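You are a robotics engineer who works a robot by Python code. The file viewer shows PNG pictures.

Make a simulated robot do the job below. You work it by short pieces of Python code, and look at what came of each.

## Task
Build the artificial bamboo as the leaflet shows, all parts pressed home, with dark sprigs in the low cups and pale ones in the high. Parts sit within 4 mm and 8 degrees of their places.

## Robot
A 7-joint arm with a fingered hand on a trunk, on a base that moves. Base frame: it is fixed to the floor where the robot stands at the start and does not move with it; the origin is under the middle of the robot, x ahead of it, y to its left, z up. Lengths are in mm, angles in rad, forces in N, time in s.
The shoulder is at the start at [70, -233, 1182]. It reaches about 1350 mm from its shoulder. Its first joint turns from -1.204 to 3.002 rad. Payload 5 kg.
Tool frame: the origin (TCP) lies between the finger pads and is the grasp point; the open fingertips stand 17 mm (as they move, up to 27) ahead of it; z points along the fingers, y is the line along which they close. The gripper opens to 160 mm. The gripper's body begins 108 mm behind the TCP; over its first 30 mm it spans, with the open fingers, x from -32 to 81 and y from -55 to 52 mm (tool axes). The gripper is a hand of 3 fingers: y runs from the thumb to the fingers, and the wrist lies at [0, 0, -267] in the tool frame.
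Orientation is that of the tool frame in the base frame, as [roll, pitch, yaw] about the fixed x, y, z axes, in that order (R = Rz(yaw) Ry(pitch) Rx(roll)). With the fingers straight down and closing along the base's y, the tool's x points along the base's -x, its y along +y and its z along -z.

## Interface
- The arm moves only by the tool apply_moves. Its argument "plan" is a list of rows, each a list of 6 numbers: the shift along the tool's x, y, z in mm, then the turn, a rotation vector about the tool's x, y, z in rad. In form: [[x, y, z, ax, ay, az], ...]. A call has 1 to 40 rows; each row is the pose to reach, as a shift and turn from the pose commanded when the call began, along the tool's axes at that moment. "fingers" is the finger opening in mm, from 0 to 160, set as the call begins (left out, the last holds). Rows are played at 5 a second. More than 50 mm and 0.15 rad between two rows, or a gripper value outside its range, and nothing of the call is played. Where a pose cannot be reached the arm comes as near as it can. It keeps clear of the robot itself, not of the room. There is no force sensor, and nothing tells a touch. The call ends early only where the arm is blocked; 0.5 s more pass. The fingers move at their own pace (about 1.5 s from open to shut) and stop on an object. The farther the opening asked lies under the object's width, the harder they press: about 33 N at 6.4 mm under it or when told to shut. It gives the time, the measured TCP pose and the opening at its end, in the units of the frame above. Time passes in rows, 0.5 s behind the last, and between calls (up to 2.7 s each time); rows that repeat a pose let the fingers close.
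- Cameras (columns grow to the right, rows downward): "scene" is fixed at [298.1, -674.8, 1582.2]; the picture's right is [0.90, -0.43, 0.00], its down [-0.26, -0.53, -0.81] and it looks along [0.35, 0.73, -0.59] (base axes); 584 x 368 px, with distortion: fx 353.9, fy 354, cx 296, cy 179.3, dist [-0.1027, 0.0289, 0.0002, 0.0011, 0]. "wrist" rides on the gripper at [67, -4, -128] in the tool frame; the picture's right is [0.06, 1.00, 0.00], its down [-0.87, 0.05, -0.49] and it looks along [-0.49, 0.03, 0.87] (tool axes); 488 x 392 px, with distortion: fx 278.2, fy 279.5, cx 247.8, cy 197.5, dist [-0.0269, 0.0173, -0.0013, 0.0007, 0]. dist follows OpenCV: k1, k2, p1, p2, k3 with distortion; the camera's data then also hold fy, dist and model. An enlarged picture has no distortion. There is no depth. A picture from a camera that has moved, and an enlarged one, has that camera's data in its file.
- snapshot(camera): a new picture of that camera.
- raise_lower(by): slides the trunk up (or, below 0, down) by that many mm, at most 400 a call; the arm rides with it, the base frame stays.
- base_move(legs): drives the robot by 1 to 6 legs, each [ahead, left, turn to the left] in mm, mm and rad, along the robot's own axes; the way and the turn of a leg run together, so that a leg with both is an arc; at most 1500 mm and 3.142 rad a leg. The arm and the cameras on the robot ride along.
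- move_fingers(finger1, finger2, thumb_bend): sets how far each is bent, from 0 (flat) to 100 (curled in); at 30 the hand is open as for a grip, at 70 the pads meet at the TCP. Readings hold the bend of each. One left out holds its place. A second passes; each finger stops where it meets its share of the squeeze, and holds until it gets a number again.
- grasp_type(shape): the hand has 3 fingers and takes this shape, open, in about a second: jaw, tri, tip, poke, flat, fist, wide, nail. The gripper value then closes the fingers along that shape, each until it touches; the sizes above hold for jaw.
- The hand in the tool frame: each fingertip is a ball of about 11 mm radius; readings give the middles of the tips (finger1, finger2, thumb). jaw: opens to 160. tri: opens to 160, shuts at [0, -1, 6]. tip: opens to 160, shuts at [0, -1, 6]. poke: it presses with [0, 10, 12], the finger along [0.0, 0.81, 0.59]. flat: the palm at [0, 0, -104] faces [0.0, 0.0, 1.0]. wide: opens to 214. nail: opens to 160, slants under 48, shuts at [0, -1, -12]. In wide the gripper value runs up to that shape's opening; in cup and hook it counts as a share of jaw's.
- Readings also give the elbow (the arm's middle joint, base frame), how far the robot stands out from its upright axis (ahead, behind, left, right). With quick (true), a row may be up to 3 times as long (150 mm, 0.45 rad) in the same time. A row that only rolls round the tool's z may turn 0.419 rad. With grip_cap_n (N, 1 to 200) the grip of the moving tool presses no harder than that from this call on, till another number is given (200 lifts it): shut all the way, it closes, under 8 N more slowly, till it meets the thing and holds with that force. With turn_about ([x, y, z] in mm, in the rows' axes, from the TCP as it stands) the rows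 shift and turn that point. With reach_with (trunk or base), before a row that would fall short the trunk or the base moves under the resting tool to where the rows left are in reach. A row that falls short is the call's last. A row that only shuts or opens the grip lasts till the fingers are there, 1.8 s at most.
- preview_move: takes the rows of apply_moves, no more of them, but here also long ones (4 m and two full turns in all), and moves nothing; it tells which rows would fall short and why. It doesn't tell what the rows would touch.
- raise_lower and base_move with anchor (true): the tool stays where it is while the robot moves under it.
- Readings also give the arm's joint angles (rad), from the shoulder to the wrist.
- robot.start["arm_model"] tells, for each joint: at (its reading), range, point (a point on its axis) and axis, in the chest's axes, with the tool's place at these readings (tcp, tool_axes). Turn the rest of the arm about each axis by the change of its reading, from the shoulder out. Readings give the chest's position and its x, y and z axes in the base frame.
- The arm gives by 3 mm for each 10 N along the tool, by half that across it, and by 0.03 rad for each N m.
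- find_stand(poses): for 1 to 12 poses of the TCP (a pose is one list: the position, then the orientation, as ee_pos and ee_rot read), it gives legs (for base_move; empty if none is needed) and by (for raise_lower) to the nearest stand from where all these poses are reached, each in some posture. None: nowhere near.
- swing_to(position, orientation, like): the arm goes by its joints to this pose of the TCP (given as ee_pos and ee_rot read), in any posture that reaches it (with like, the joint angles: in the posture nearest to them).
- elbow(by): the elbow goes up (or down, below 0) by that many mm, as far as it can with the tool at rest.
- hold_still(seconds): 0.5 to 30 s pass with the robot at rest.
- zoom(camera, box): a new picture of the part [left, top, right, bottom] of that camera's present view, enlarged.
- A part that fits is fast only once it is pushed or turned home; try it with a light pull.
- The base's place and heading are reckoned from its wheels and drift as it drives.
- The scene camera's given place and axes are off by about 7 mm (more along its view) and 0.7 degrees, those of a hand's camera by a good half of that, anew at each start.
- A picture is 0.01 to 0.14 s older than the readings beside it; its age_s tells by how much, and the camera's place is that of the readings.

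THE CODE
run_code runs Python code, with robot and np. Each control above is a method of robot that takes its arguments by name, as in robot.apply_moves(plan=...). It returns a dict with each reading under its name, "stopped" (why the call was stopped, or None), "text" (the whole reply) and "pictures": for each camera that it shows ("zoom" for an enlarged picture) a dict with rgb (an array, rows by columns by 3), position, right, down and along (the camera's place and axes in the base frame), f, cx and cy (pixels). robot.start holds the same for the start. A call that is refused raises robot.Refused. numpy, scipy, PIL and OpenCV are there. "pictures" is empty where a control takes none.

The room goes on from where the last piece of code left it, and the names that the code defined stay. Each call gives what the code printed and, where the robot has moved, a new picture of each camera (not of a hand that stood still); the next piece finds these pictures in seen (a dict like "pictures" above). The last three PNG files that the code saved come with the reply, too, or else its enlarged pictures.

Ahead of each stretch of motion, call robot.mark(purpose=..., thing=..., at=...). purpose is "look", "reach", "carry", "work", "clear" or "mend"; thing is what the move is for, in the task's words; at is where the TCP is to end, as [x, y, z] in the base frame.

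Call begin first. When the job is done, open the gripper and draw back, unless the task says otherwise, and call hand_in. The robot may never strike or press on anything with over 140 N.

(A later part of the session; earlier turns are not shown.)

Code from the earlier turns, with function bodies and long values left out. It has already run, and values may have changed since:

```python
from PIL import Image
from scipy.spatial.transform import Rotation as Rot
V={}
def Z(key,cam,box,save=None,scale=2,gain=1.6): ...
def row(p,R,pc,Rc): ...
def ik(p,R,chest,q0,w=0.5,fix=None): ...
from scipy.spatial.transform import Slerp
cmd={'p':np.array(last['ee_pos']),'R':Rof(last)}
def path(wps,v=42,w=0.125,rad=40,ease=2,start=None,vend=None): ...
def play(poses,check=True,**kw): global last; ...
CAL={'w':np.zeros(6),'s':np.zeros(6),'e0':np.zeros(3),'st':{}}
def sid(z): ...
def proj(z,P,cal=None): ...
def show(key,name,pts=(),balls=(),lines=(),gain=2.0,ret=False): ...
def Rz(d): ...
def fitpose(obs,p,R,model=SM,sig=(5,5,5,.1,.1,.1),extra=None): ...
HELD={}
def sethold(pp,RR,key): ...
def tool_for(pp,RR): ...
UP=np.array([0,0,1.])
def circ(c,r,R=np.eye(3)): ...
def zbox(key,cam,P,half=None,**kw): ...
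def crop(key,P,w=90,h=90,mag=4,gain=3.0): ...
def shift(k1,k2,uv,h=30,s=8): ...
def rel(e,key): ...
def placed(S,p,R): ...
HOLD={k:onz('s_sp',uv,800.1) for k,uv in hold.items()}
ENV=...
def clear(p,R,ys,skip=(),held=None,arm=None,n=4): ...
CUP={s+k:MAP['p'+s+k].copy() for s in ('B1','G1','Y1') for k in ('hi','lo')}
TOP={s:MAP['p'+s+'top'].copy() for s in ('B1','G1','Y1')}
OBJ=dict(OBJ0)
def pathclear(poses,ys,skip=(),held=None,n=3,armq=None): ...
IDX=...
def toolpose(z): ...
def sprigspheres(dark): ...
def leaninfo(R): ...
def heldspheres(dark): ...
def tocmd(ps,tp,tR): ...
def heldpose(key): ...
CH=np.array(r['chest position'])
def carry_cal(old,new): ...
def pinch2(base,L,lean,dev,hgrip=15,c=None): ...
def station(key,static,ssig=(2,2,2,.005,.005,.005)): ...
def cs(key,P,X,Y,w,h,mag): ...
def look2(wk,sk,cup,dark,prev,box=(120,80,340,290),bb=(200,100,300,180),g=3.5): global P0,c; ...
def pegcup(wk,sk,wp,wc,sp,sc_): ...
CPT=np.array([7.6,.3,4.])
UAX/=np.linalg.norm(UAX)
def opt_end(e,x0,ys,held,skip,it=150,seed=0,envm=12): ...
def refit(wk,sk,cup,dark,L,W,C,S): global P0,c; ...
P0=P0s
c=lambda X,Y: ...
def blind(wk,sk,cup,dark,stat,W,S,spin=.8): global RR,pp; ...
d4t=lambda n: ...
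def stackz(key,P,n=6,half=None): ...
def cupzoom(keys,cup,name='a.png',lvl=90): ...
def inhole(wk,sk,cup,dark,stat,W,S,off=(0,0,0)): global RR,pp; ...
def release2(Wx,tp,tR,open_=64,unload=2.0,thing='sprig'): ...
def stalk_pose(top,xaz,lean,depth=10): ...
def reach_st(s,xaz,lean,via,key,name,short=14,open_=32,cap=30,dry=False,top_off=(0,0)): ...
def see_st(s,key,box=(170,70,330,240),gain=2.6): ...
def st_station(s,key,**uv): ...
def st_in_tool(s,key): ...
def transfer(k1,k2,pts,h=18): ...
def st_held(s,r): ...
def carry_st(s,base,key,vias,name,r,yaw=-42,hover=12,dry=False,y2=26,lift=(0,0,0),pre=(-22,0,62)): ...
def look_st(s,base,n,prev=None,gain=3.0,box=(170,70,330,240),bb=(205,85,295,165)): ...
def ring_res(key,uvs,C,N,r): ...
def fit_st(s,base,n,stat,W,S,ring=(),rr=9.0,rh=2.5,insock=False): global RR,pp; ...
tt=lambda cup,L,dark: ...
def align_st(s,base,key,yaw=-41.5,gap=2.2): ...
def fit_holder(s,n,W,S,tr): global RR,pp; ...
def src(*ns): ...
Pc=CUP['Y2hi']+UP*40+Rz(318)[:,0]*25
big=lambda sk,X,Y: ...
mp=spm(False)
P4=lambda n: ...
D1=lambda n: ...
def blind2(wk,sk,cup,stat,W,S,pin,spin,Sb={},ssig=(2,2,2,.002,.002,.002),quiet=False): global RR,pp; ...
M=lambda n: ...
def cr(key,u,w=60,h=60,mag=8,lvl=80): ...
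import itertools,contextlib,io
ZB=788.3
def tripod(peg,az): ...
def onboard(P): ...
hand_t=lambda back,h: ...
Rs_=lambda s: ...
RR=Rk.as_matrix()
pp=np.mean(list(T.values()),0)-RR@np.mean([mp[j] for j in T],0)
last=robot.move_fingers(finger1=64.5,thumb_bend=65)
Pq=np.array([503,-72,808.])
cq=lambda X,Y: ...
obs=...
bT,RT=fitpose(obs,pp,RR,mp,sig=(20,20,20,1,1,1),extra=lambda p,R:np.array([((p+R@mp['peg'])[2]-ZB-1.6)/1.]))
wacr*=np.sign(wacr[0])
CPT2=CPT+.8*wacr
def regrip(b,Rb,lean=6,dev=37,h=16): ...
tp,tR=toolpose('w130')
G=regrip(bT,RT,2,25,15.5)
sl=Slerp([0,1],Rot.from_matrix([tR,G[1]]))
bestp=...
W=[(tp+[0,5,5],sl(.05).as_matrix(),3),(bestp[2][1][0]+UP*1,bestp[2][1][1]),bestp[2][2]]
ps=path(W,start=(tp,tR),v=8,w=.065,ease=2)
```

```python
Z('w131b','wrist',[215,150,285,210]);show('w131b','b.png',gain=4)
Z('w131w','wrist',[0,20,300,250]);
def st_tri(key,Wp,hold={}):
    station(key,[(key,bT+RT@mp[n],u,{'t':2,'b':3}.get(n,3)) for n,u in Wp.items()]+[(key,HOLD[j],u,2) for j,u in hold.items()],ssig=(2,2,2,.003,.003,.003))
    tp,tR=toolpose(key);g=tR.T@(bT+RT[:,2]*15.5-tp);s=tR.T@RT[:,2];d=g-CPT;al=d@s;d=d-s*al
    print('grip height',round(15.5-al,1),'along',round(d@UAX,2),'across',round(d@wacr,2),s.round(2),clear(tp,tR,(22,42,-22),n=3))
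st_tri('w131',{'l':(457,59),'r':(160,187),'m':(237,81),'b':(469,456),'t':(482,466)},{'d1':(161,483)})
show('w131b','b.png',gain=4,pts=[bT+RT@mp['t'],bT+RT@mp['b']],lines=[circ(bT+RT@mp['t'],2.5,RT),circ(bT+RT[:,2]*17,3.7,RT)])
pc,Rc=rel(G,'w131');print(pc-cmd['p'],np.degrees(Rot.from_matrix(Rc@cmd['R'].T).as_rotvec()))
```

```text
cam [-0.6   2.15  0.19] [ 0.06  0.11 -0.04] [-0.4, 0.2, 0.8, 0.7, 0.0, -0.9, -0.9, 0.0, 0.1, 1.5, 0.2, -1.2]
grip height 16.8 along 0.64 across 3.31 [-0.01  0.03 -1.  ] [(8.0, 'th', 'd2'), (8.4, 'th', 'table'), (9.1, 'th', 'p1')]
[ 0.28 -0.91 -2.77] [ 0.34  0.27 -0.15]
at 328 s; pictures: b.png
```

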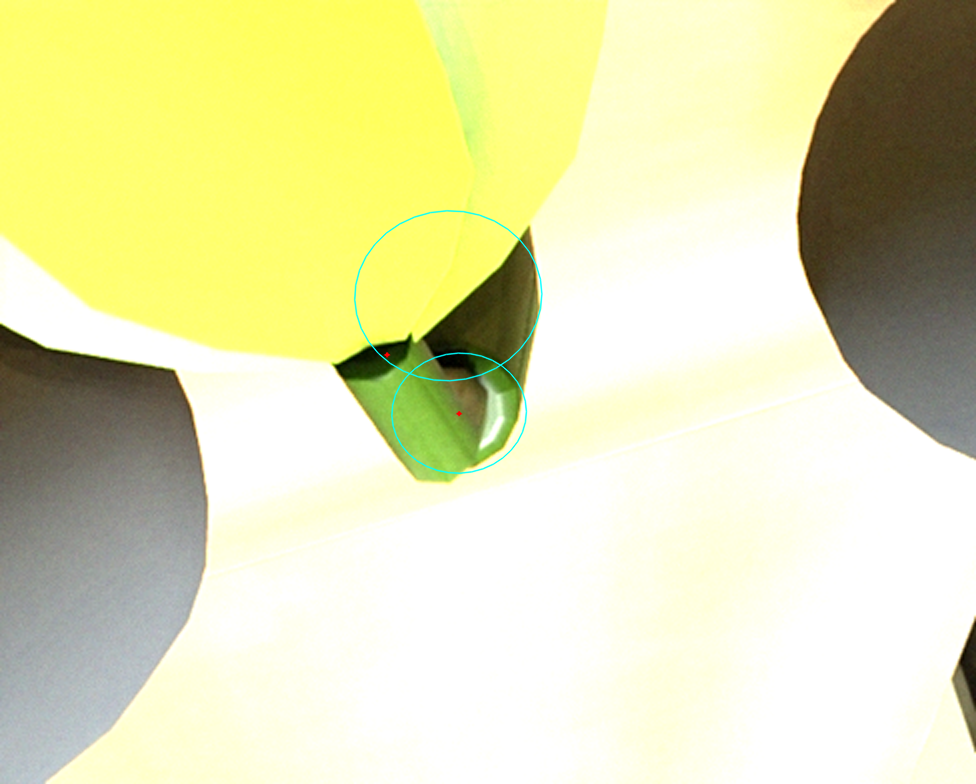

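```python
play([(cmd['p']+(pc-cmd['p'])*.5,Rc),(pc,Rc)])
Z('w132','wrist',[100,20,400,290]);Z('w132b','wrist',[215,150,285,210])
Wq={}
for n,u,off in (('l',(457,59),(0,14)),('r',(160,187),(12,10)),('m',(237,81),(6,14)),('t',(482,466),(0,0)),('d1',(161,483),(0,-30))):
    r_=shift('w131','w132',np.array(u)+off,10,24);print(n,r_);Wq[n]=np.array(u)+r_[0]
st_tri('w132',{n:Wq[n] for n in 'lrmt'},{'d1':Wq['d1']})
show('w132','a.png',gain=2.6,pts=[bT+RT@v for v in mp.values()],lines=[circ(HOLD[j],5.5,np.eye(3)) for j in IDX])
show('w132b','b.png',gain=4,pts=[bT+RT@mp['t'],bT+RT@mp['b']],lines=[circ(bT+RT@mp['t'],2.5,RT),circ(bT+RT[:,2]*17,3.7,RT)])
```

```text
t 328.6 n 2 ee [506.3, -69.0, 815.9] err [0.4 1.2 0.9] [-0.26 -0.23  0.09] gap 32.4 tips [[15.0, 22.7, 6.2], [-15.5, 42.3, 6.0], [-0.9, -22.1, 4.0]] q [ 2.27  1.22 -2.12  1.92 -1.14  0.99 -0.48] stop None
l (array([12.09, 29.18]), 0.97)
r (array([10.26, 25.99]), 0.99)
m (array([17.49, 36.75]), 0.99)
t (array([ 8.91, 18.66]), 0.94)
d1 (array([-2.31, 20.11]), 0.84)
cam [-0.94  1.44 -0.7 ] [0.12 0.05 0.28] [-0.3, -0.5, -0.2, 1.3, -1.1, -1.1, -0.9, 1.8, 3.0, -1.1]
grip height 14.3 along 0.12 across 0.92 [-0.01  0.05 -1.  ] [(4.7, 'th', 'table'), (8.1, 'th', 'h_d1'), (8.9, 'f1', 'table')]
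at 329 s; pictures: scene, wrist, a.png, b.png
```

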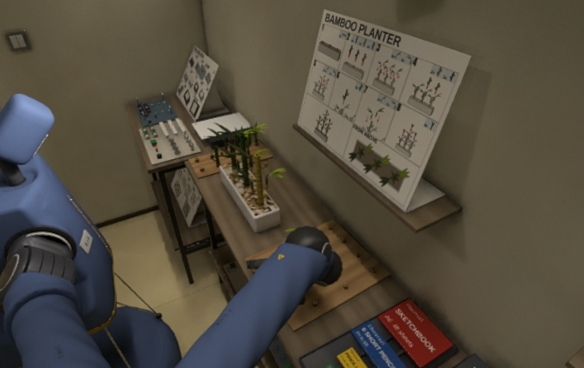

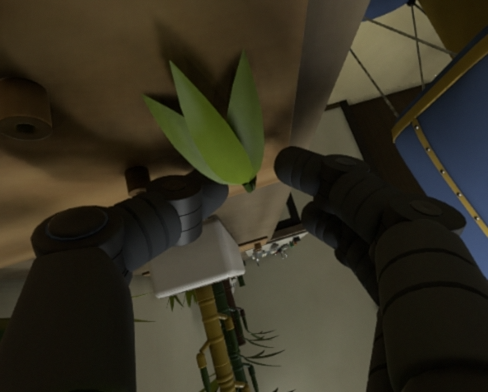

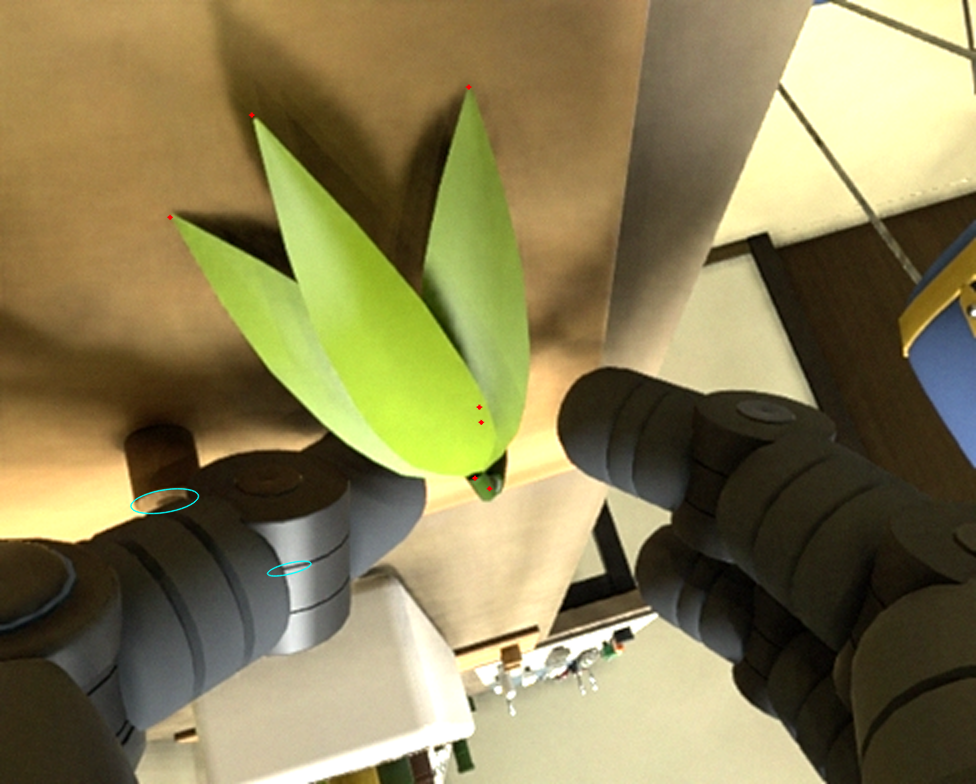

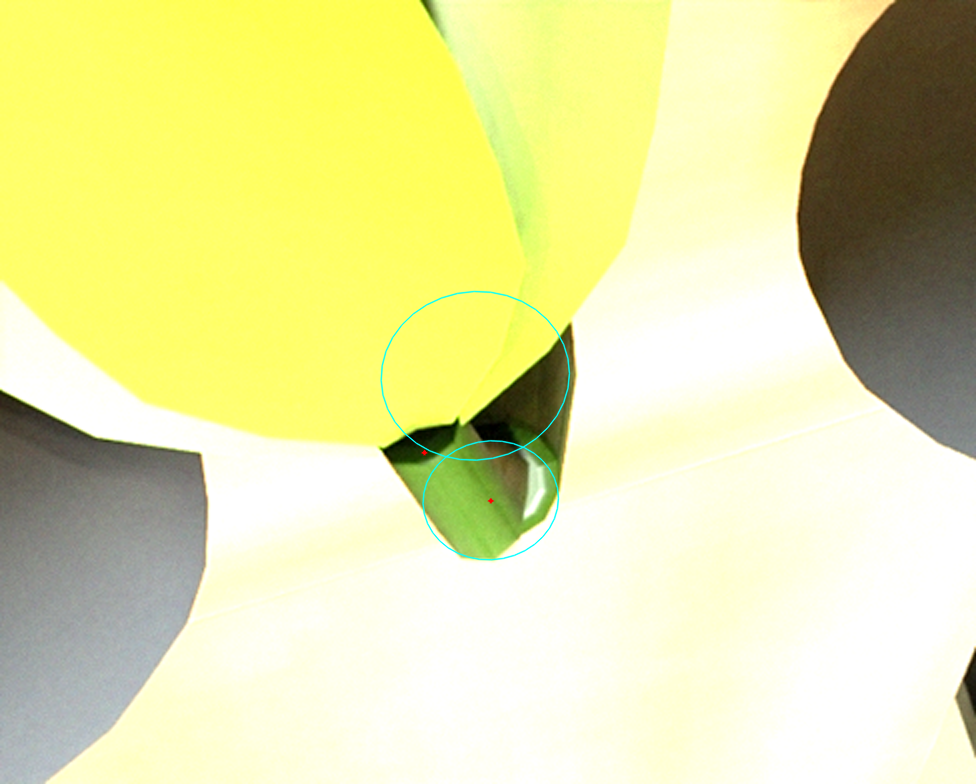

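```python
last=robot.move_fingers(finger1=80,thumb_bend=71);print(last['fingertips'],last['bend'])
Z('w133','wrist',[100,20,400,290]);Z('w133b','wrist',[215,150,285,210]);carry_cal('w132','w133')
show('w133','a.png',gain=2.6,pts=[bT+RT@v for v in mp.values()],lines=[circ(HOLD[j],5.5,np.eye(3)) for j in IDX])
show('w133b','b.png',gain=4,pts=[bT+RT@mp['t'],bT+RT@mp['b']],lines=[circ(bT+RT@mp['t'],2.5,RT)])
```

```text
[[16.0, 9.7, 2.1], [-15.5, 42.3, 6.0], [0.0, -10.1, 4.1]] [72.0, 54.0, 70.0]
at 330 s; pictures: scene, wrist, a.png, b.png
```

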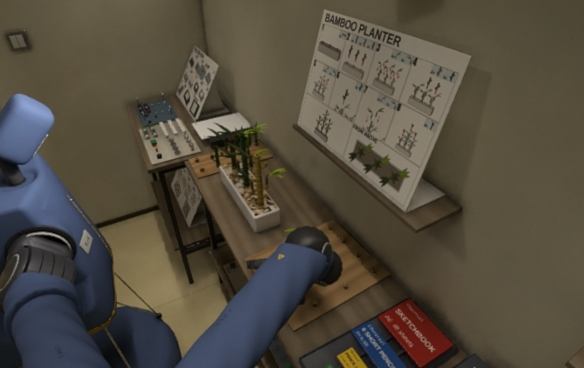

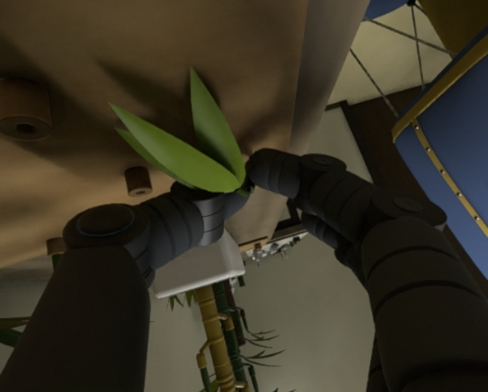

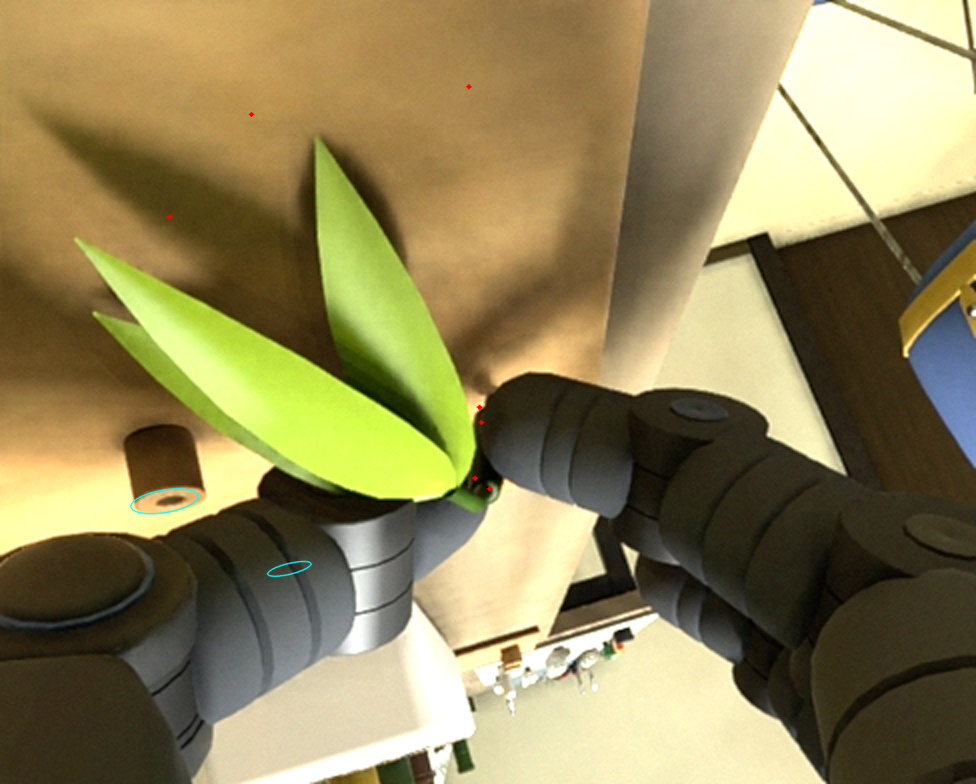

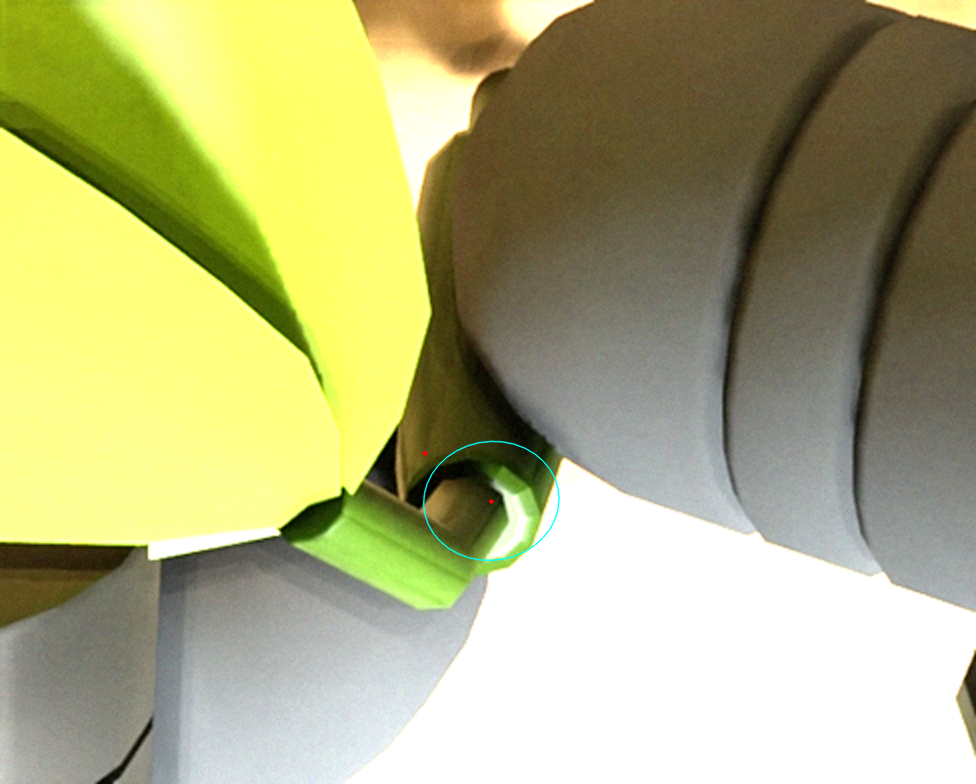

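```python
obs=[('w133','l',(317,135),3),('w133','r',(93,311),3),('w133','m',(75,237),3),('w133b','t',(473,517),5),('w133b','b',(313,517),14),('w133b','peg',(514,107),8),('w133b','h',(502,205),10)]
pp,RR=fitpose(obs,bT,RT,mp,sig=(3,3,3,.5,.5,.5));sethold(pp,RR,'w133')
s=HELD['R'][:,2];g=HELD['p']+s*((CPT-HELD['p'])@s);print('pin',g,'h',(CPT-HELD['p'])@s,'stem',s,'across',(g-CPT)@wacr)
OBJ.pop('p1')
for L in (318,322):
  for dz in (-1,15,35,55):
    p,R=tool_for(CUP['Y2hi']+UP*dz,Rz(L));q,e,pts=ik(p,R,CH,np.array([2.7,.29,-2.38,1.64,-1.24,1.12,-.8]),w=1)
    print(L,dz,leaninfo(R),round(np.degrees(np.arctan2(R[1,0],R[0,0]))%360),clear(p,R,(9,43,-10),arm=pts,n=6))
```

```text
fit [497.71 -59.45 796.13] tilt [ 16.16 -37.3 ] yaw -57.2 sd [0.23 0.57 0.23] [0.4  0.52 0.28] res [ 0.1  0.5  0.6  0.3 -0.5 -0.5 -0.2  0.6  0.9 -0.6 -0.4  0.5  0.1 -1.7]
pin [7.92 0.5  3.97] h 14.886520144980777 stem [-0.07 -0.06 -1.  ] across 0.12320805854583218
318 -1 (5, 242) 281 [(4.9, 'f1', 'Y2'), (6.9, 'th', 'Y2'), (8.5, 'f2', 'd1'), (8.8, 'f2', 'Y2'), (24.1, 'th', 'shelf'), (33.2, 'f1', 'p4')]
318 15 (5, 242) 281 [(10.2, 'f1', 'Y2'), (10.5, 'f2', 'Y2'), (11.0, 'th', 'Y2'), (13.2, 'f2', 'd1'), (20.7, 'th', 'shelf'), (35.9, 'th', 'p3')]
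318 35 (5, 242) 281 [(20.3, 'th', 'shelf'), (21.9, 'f2', 'Y2'), (22.6, 'f1', 'Y2'), (23.5, 'th', 'Y2'), (24.4, 'f2', 'd1'), (33.4, 'th', 'leaflet')]
318 55 (5, 242) 281 [(26.1, 'th', 'shelf'), (35.1, 'th', 'leaflet'), (37.9, 'f2', 'd1'), (38.2, 'f2', 'Y2'), (39.4, 'f1', 'Y2'), (40.2, 'th', 'Y2')]
322 -1 (5, 246) 285 [(4.9, 'f1', 'Y2'), (6.9, 'th', 'Y2'), (10.0, 'f2', 'Y2'), (11.7, 'f2', 'd1'), (27.5, 'th', 'shelf'), (31.9, 'th', 'p3')]
322 15 (5, 246) 285 [(10.3, 'th', 'Y2'), (10.8, 'f1', 'Y2'), (11.6, 'f2', 'Y2'), (16.0, 'f2', 'd1'), (24.9, 'th', 'shelf'), (33.4, 'th', 'p3')]
322 35 (5, 246) 285 [(22.7, 'f2', 'Y2'), (23.0, 'th', 'Y2'), (23.0, 'f1', 'Y2'), (24.4, 'th', 'shelf'), (26.8, 'f2', 'd1'), (37.5, 'th', 'leaflet')]
322 55 (5, 246) 285 [(29.8, 'th', 'shelf'), (38.8, 'f2', 'Y2'), (39.0, 'th', 'leaflet'), (39.7, 'f1', 'Y2'), (39.8, 'th', 'Y2'), (39.9, 'f2', 'd1')]
at 330 s; pictures: none, as the robot has not moved
```

```python
tp,tR=toolpose('w133');e=tool_for(CUP['Y2hi']+UP*15.5+Rz(318)[:,0]*1.5,Rz(319))
sl=Slerp([0,1],Rot.from_matrix([tR,e[1]]));Rs_=lambda s:sl(s).as_matrix()
W=[(tp+[0,0,15],tR,9),(tp+[-2,5,70],Rs_(.15),35),(np.array([515,15,985.]),Rs_(.6)),(np.array([555,100,1088.]),Rs_(.95)),(e[0]+[-6,-6,48],e[1],30),(e[0]+[0,0,22],e[1],22),(e[0],e[1],12)]
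ps=path(W,start=(tp,tR));cl=pathclear(path(W,start=(tp,tR),v=15,w=.05,ease=5)[4:],(9,43,-10),held=heldspheres(False),n=9,armq=np.array(last['joint angles']));print(len(ps),cl)
if min(d for d,h,en in cl if en in('shelf','leaflet'))>15 and cl[0][0]>2:
    robot.mark(purpose='carry',thing='pale sprig',at=list(tool_for(CUP['Y2hi'],Rz(318))[0]))
    play(tocmd(ps,tp,tR))
    look2('w134','s134','Y2hi',False,'w133',box=(100,20,400,290),bb=(215,130,305,215),g=2.8);
```

```text
17 [(4.4, 'held', 'Y2'), (10.0, 'f2', 'Y2'), (11.8, 'f1', 'Y2'), (12.2, 'th', 'Y2'), (12.5, 'th', 'd2'), (15.2, 'f2', 'd1'), (17.3, 'th', 'shelf'), (29.7, 'held', 'shelf'), (30.8, 'th', 'leaflet')]
t 333.9 n 17 ee [588.6, 142.2, 1051.6] err [-1.1  1.5  1.3] [0.12 0.05 0.11] gap 9.3 tips [[15.0, 10.3, 2.6], [-15.5, 42.3, 6.0], [-0.2, -8.4, 4.5]] q [ 2.66  0.44 -2.2   1.74 -1.25  0.92 -0.6 ] stop None
pred peg-cup [-0.99 -1.78  8.42] [ 0.09 -0.51]
scene crop: cup [441. 785.] {'h': [424.0, 580.0], 't': [404.0, 193.0], 'b': [527.0, 63.0], 'peg': [430.0, 687.0]}
wrist {'h': [492.0, 419.0], 't': [485.0, 493.0], 'b': [453.0, 490.0], 'l': [317.0, 136.0], 'r': [95.0, 312.0], 'm': [73.0, 235.0], 'peg': [494.0, 403.0]} close: peg [411. 263.] cup [395. 226.]
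at 334 s; pictures: scene, wrist, a.png, b.png, c.png
```

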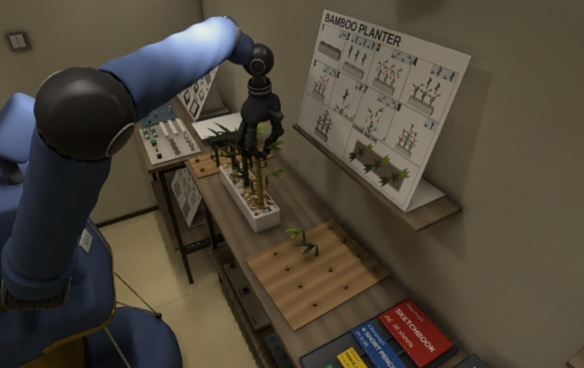

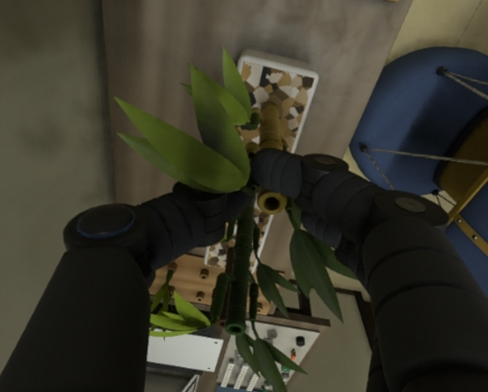

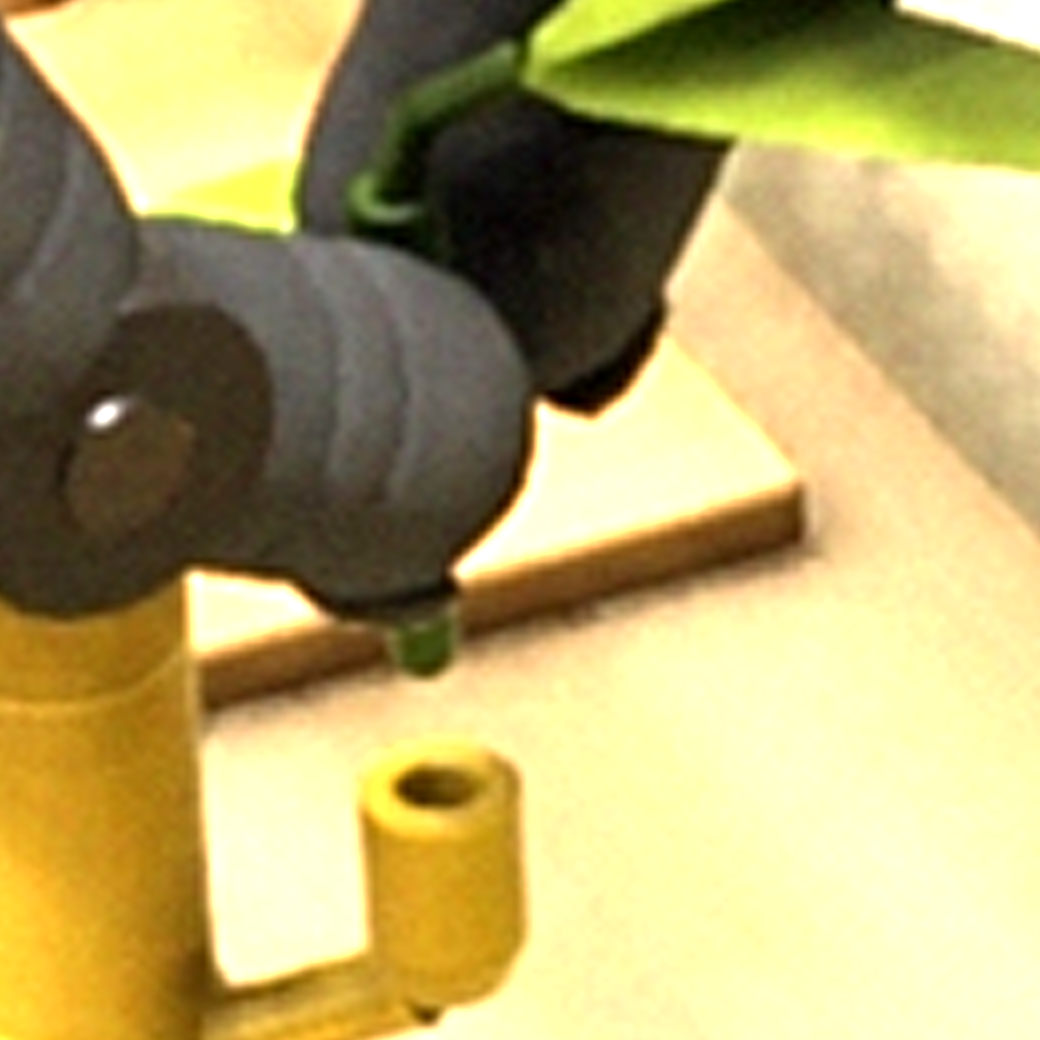

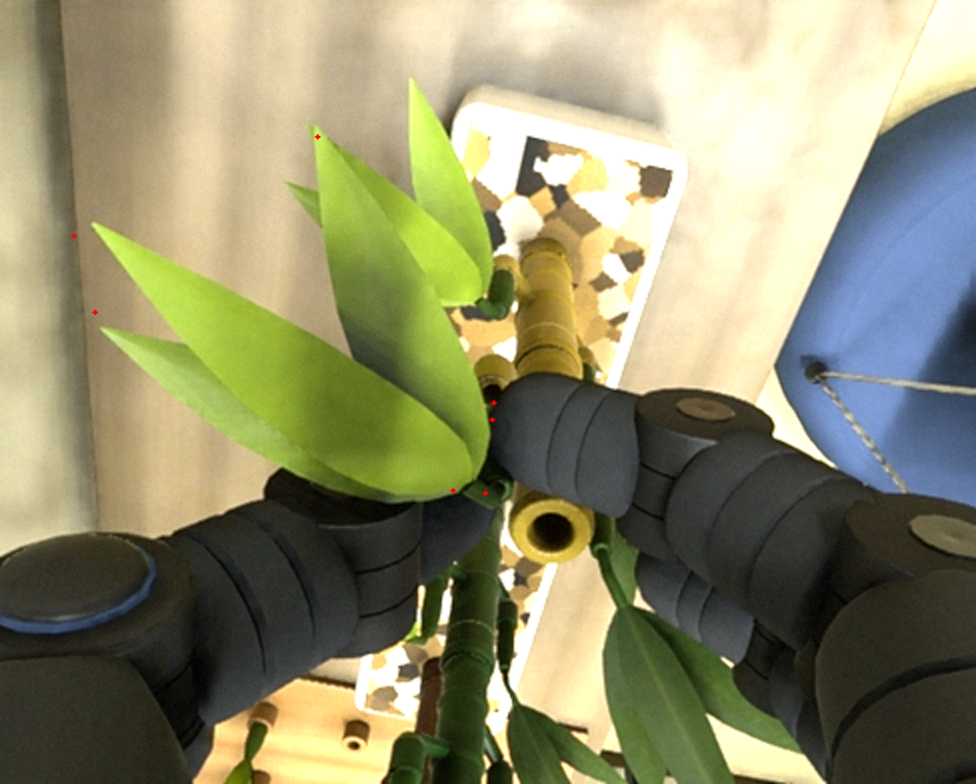

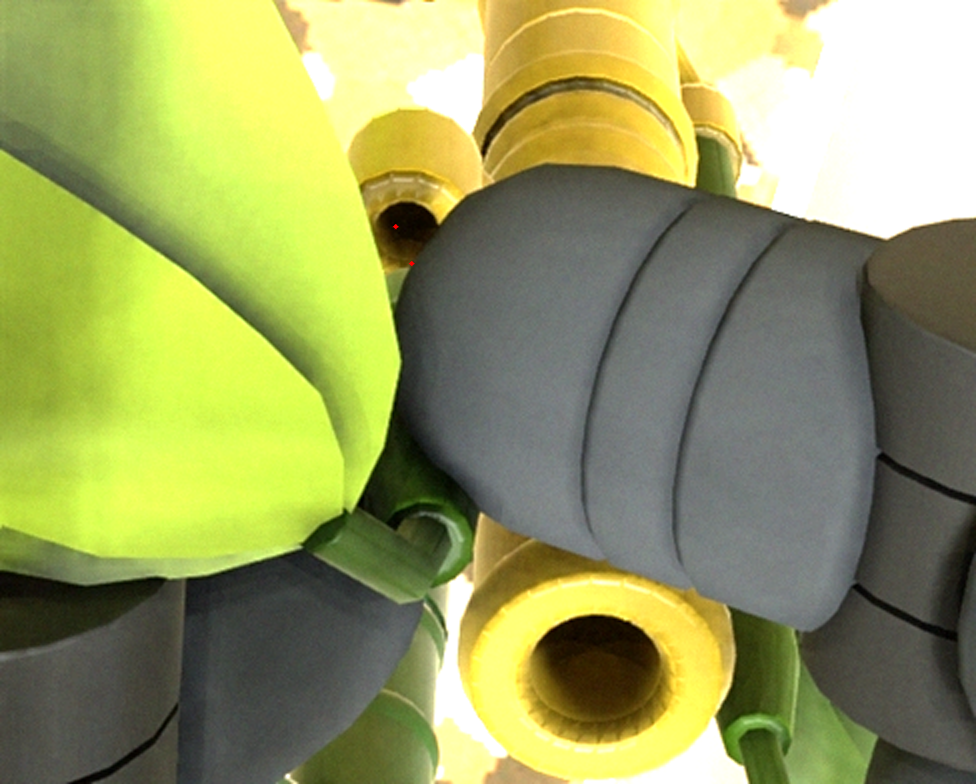

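```python
Z('w134c','wrist',[232,135,280,175]);show('w134c','b.png',gain=4.2)
Image.fromarray(crop('s134',Pc,w=200,h=180,mag=5,gain=3)).save('c.png')
Image.fromarray(cr('w134c',(430,440),w=160,h=160,mag=6,lvl=70)).save('a.png')
print(V['w134c']['f'],proj('w134c',CUP['Y2hi']))
```

```text
2729.7 [369.83 382.16]
at 334 s; pictures: b.png, c.png, a.png
```

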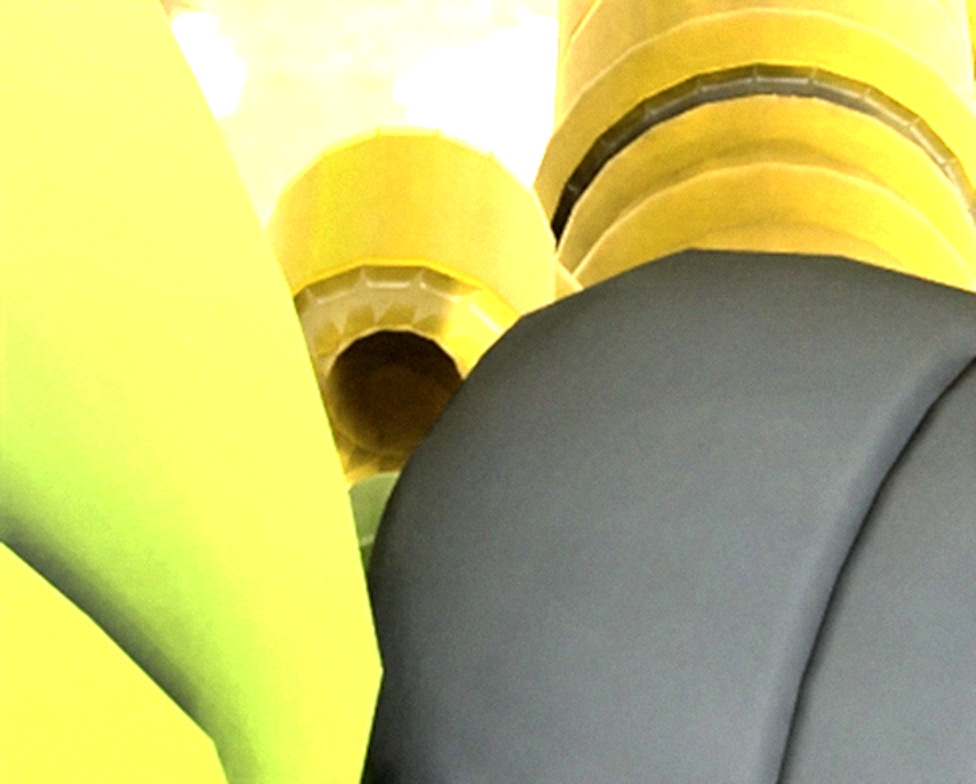

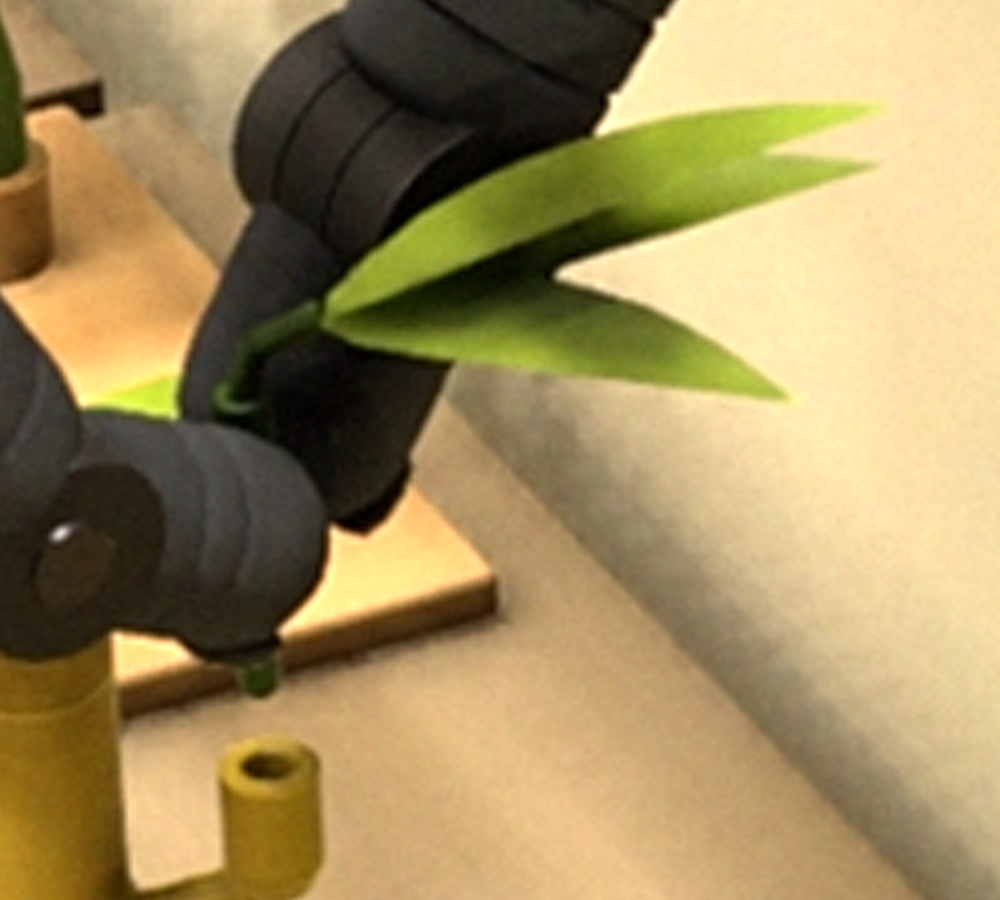

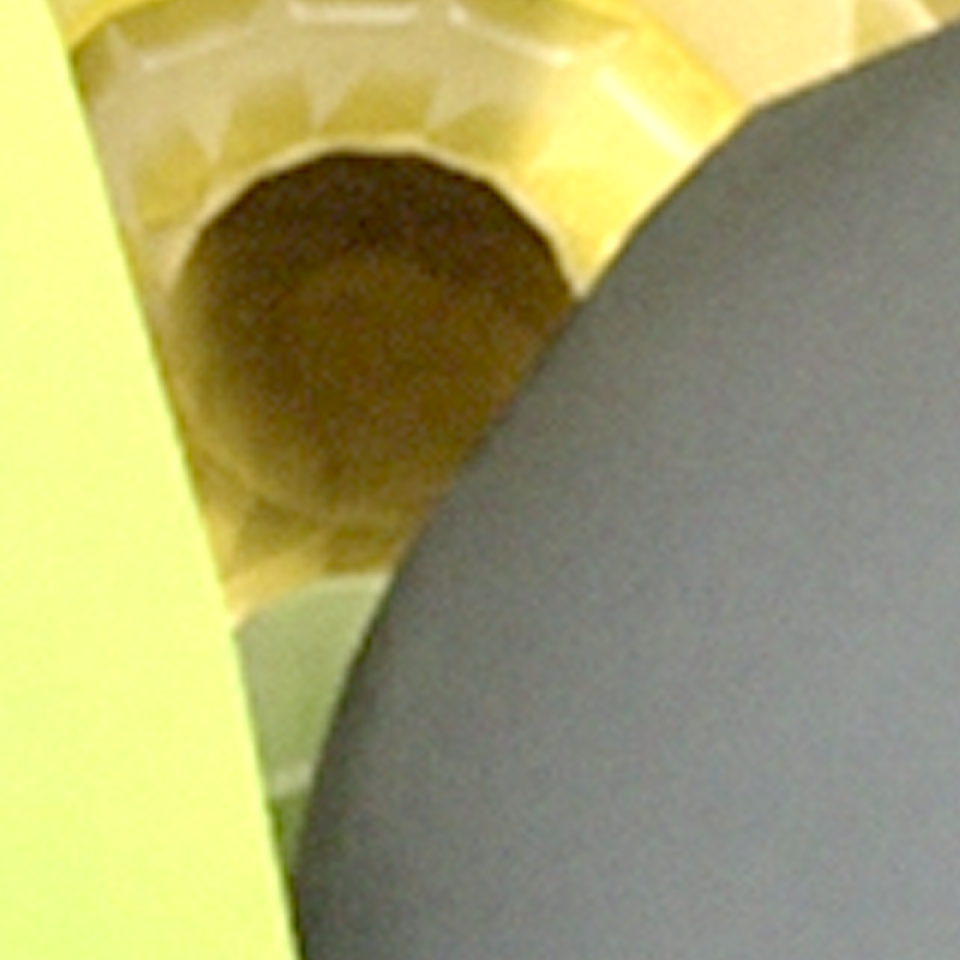

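```python
CAL['st'][sid(V['w134'])]=np.zeros(6)
def fit134(n,cupw,topw,Wp,Cb,pegw,S,Sb):
    global pp,RR
    wk,sk='w%d'%n,'s%d'%n
    station(wk,[(wk+'c',CUP['Y2hi'],cupw,4),(wk+'b',TOP['Y2'],topw,6)],ssig=(2,2,2,.003,.003,.003))
    obs=[(wk,k,u,3) for k,u in Wp.items()]+[(wk+'b',k,u,{'t':4,'b':12}[k]) for k,u in Cb.items()]+[(wk+'c','peg',pegw,6)]+[(sk,k,c(*u),{'peg':.5,'t':.8,'b':3}[k]) for k,u in S.items()]+[(sk,k,big(sk,*u),3) for k,u in Sb.items()]
    pp,RR=fitpose(obs,*heldpose(wk),mp,sig=(5,5,5,.3,.3,.4));sethold(pp,RR,wk)
    s=HELD['R'][:,2];g=HELD['p']+s*((CPT-HELD['p'])@s);print('peg-cup',pp+RR@mp['peg']-CUP['Y2hi'],'base-cup',pp-CUP['Y2hi'],'pin',g,'across',round((g-CPT)@wacr,2))
fit134(134,(397,402),(597,675),{'l':(316,128),'r':(100,328),'m':(92,222)},{'t':(423,543),'b':(326,532)},(393,520),{'peg':(424,660),'t':(391,200),'b':(522,68)},{'m':(884,106),'r':(880,164),'l':(797,401)})
pegcup('w134c','s134',(393,520),(397,402),c(424,660),c(440,785))
e=tool_for(CUP['Y2hi']+UP*9.2,Rz(318));pc,Rc=rel(e,'w134');print(pc-cmd['p'],np.degrees(Rot.from_matrix(Rc@cmd['R'].T).as_rotvec()),leaninfo(e[1]))
e=tool_for(CUP['Y2hi']-UP*1,Rz(318));q,er_,pts=ik(*e,CH,np.array(last['joint angles']),w=1);print(clear(*e,(9,43,-10),arm=pts,n=6))
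```

```text
cam [-0.3   0.48  1.06] [ 0.02 -0.    0.01] [-0.1, -0.1, 0.4, 0.3]
fit [ 588.25  136.9  1031.73] tilt [-2.43 -5.61] yaw -36.6 sd [0.1  0.19 0.17] [0.26 0.23 0.32] res [-0.1  0.8  2.1  0.1  0.5  1.4  1.   0.2  0.5 -0.5  1.8  1.5  1.7 -0.3  2.  -0.4  0.   0.6  2.1  0.5  0.2  1.3  0.2  0.5]
peg-cup [-0.54 -0.41  9.43] base-cup [-0.86 -1.16 16.99] pin [7.18 2.03 4.  ] across -1.41
peg [ 588.7   137.77 1023.91] [0.3 0.3] cup [ 589.09  138.06 1014.77] [0.01 0.01] d [-0.39 -0.28  9.14]
[ 2.4   3.02 -8.44] [-5.5   2.7  -5.36] (1, 75)
[(5.3, 'f2', 'd1'), (6.0, 'f1', 'Y2'), (6.1, 'f2', 'Y2'), (6.9, 'th', 'Y2'), (23.5, 'th', 'shelf'), (31.7, 'th', 'p4')]
at 334 s; pictures: none, as the robot has not moved
```

```python
tp,tR=toolpose('w134');e=tool_for(CUP['Y2hi']+UP*(7.6+2.0),Rz(319));sl=Slerp([0,1],Rot.from_matrix([tR,e[1]]))
pg=HELD['p']+HELD['R']@mp['peg'];a0=tp+tR@pg;a1=e[0]+e[1]@pg
ps=[(a0+(a1-a0)*u-sl(s).as_matrix()@pg,sl(s).as_matrix()) for s,u in ((.3,.15),(.7,.45),(1,.8),(1,1))]
print(pathclear(ps,(9,43,-10),n=5,armq=np.array(last['joint angles'])))
play(tocmd(ps,tp,tR))
look2('w135','s135','Y2hi',False,'w134',box=(100,20,400,290),bb=(215,130,305,215),g=2.8)
Z('w135c','wrist',[232,135,280,175])
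Image.fromarray(np.hstack([show('w135b','',gain=3.2,ret=True),show('w135c','',gain=4.2,ret=True)])).save('c.png')
Image.fromarray(np.hstack([crop('s135',P0,w=130,h=130,mag=8,gain=4.5),np.pad(crop('s135',Pc,w=200,h=180,mag=5,gain=3),((0,140),(0,0),(0,0)))])).save('a.png')
```

```text
[(7.0, 'f2', 'Y2'), (9.3, 'f1', 'Y2'), (10.1, 'f2', 'd1'), (11.3, 'th', 'Y2'), (18.7, 'th', 'shelf')]
t 334.9 n 4 ee [590.5, 146.0, 1044.5] err [-1.4  2.2  2.3] [ 0.14 -0.04  0.01] gap 9.3 tips [[15.0, 10.3, 2.6], [-15.5, 42.3, 6.0], [-0.2, -8.4, 4.5]] q [ 2.66  0.35 -2.24  1.69 -1.33  0.96 -0.59] stop None
pred peg-cup [ 1.16 -0.    3.02] [ 0.01 -0.13]
scene crop: cup [441. 786.] {'h': [450.0, 633.0], 't': [429.0, 248.0], 'b': [551.0, 118.0], 'peg': [456.0, 739.0]}
wrist {'h': [494.0, 427.0], 't': [498.0, 490.0], 'b': [469.0, 485.0], 'l': [316.0, 130.0], 'r': [106.0, 328.0], 'm': [93.0, 226.0], 'peg': [493.0, 413.0]} close: peg [411. 295.] cup [427. 281.]
at 335 s; pictures: scene, wrist, b.png, c.png
```

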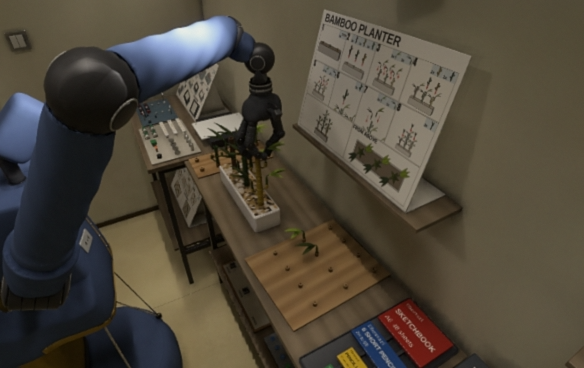

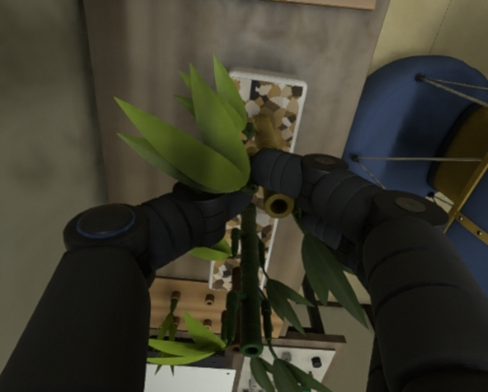

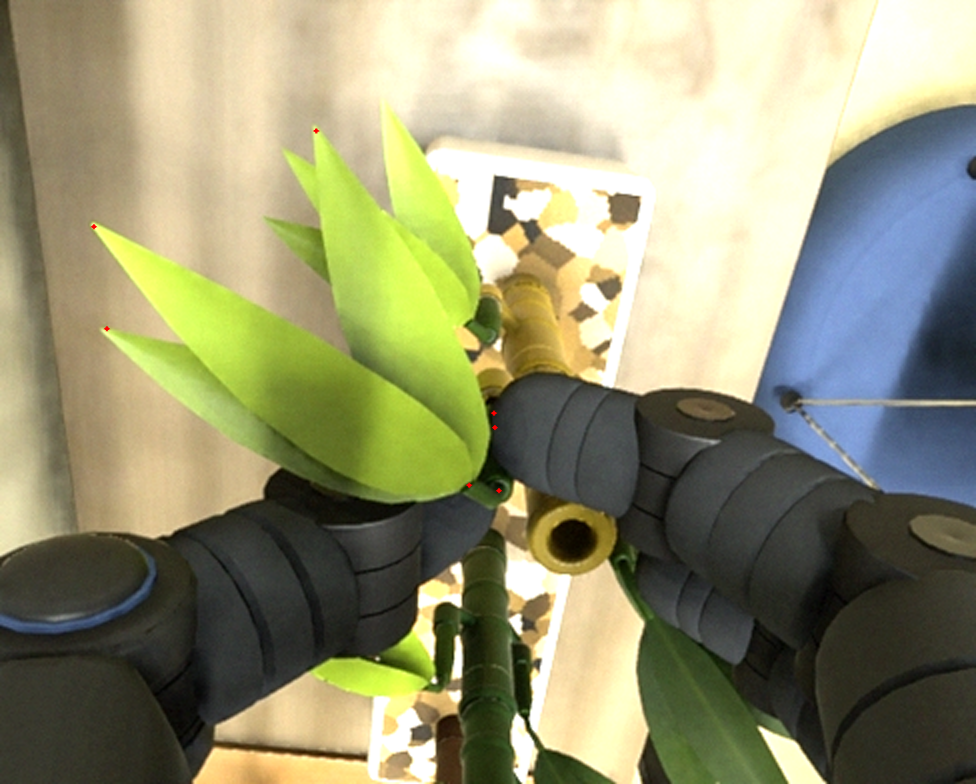

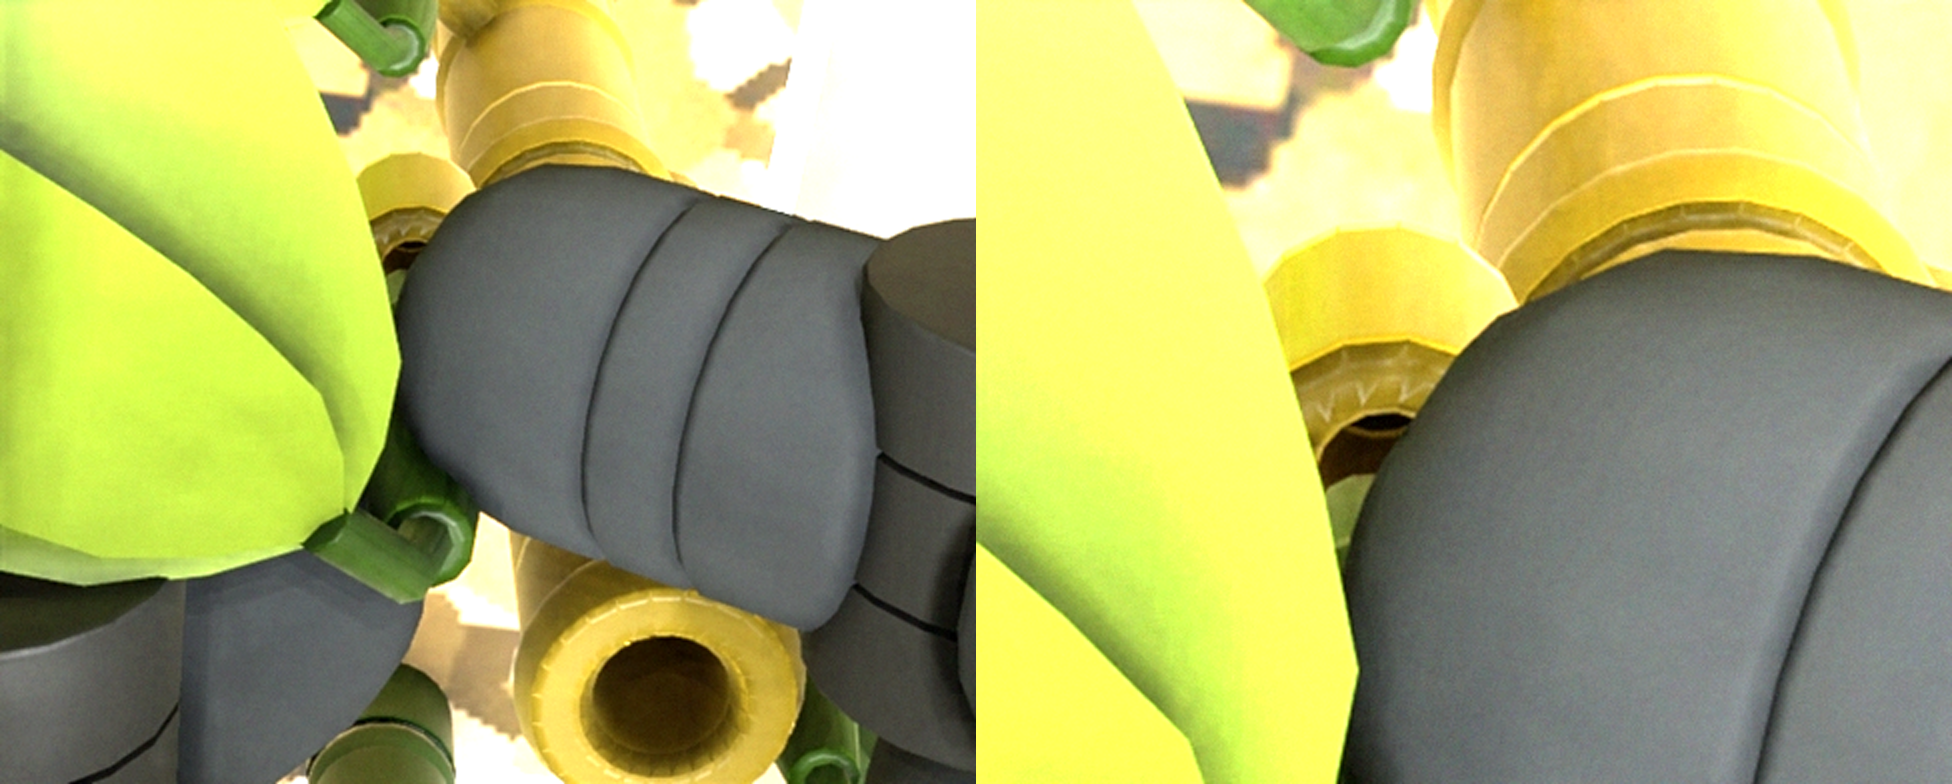

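```python
Image.fromarray(crop('s135',P0,w=130,h=130,mag=8,gain=4.5)).save('a.png')
Image.fromarray(crop('s135',Pc,w=200,h=180,mag=5,gain=3)).save('b.png')
Image.fromarray(np.hstack([cr(k_,proj(k_,CUP['Y2hi']+UP*2),w=26,h=34,mag=20,lvl=110) for k_ in ('s134','s135')])).save('c.png')
```

```text
at 335 s; pictures: a.png, b.png, c.png
```

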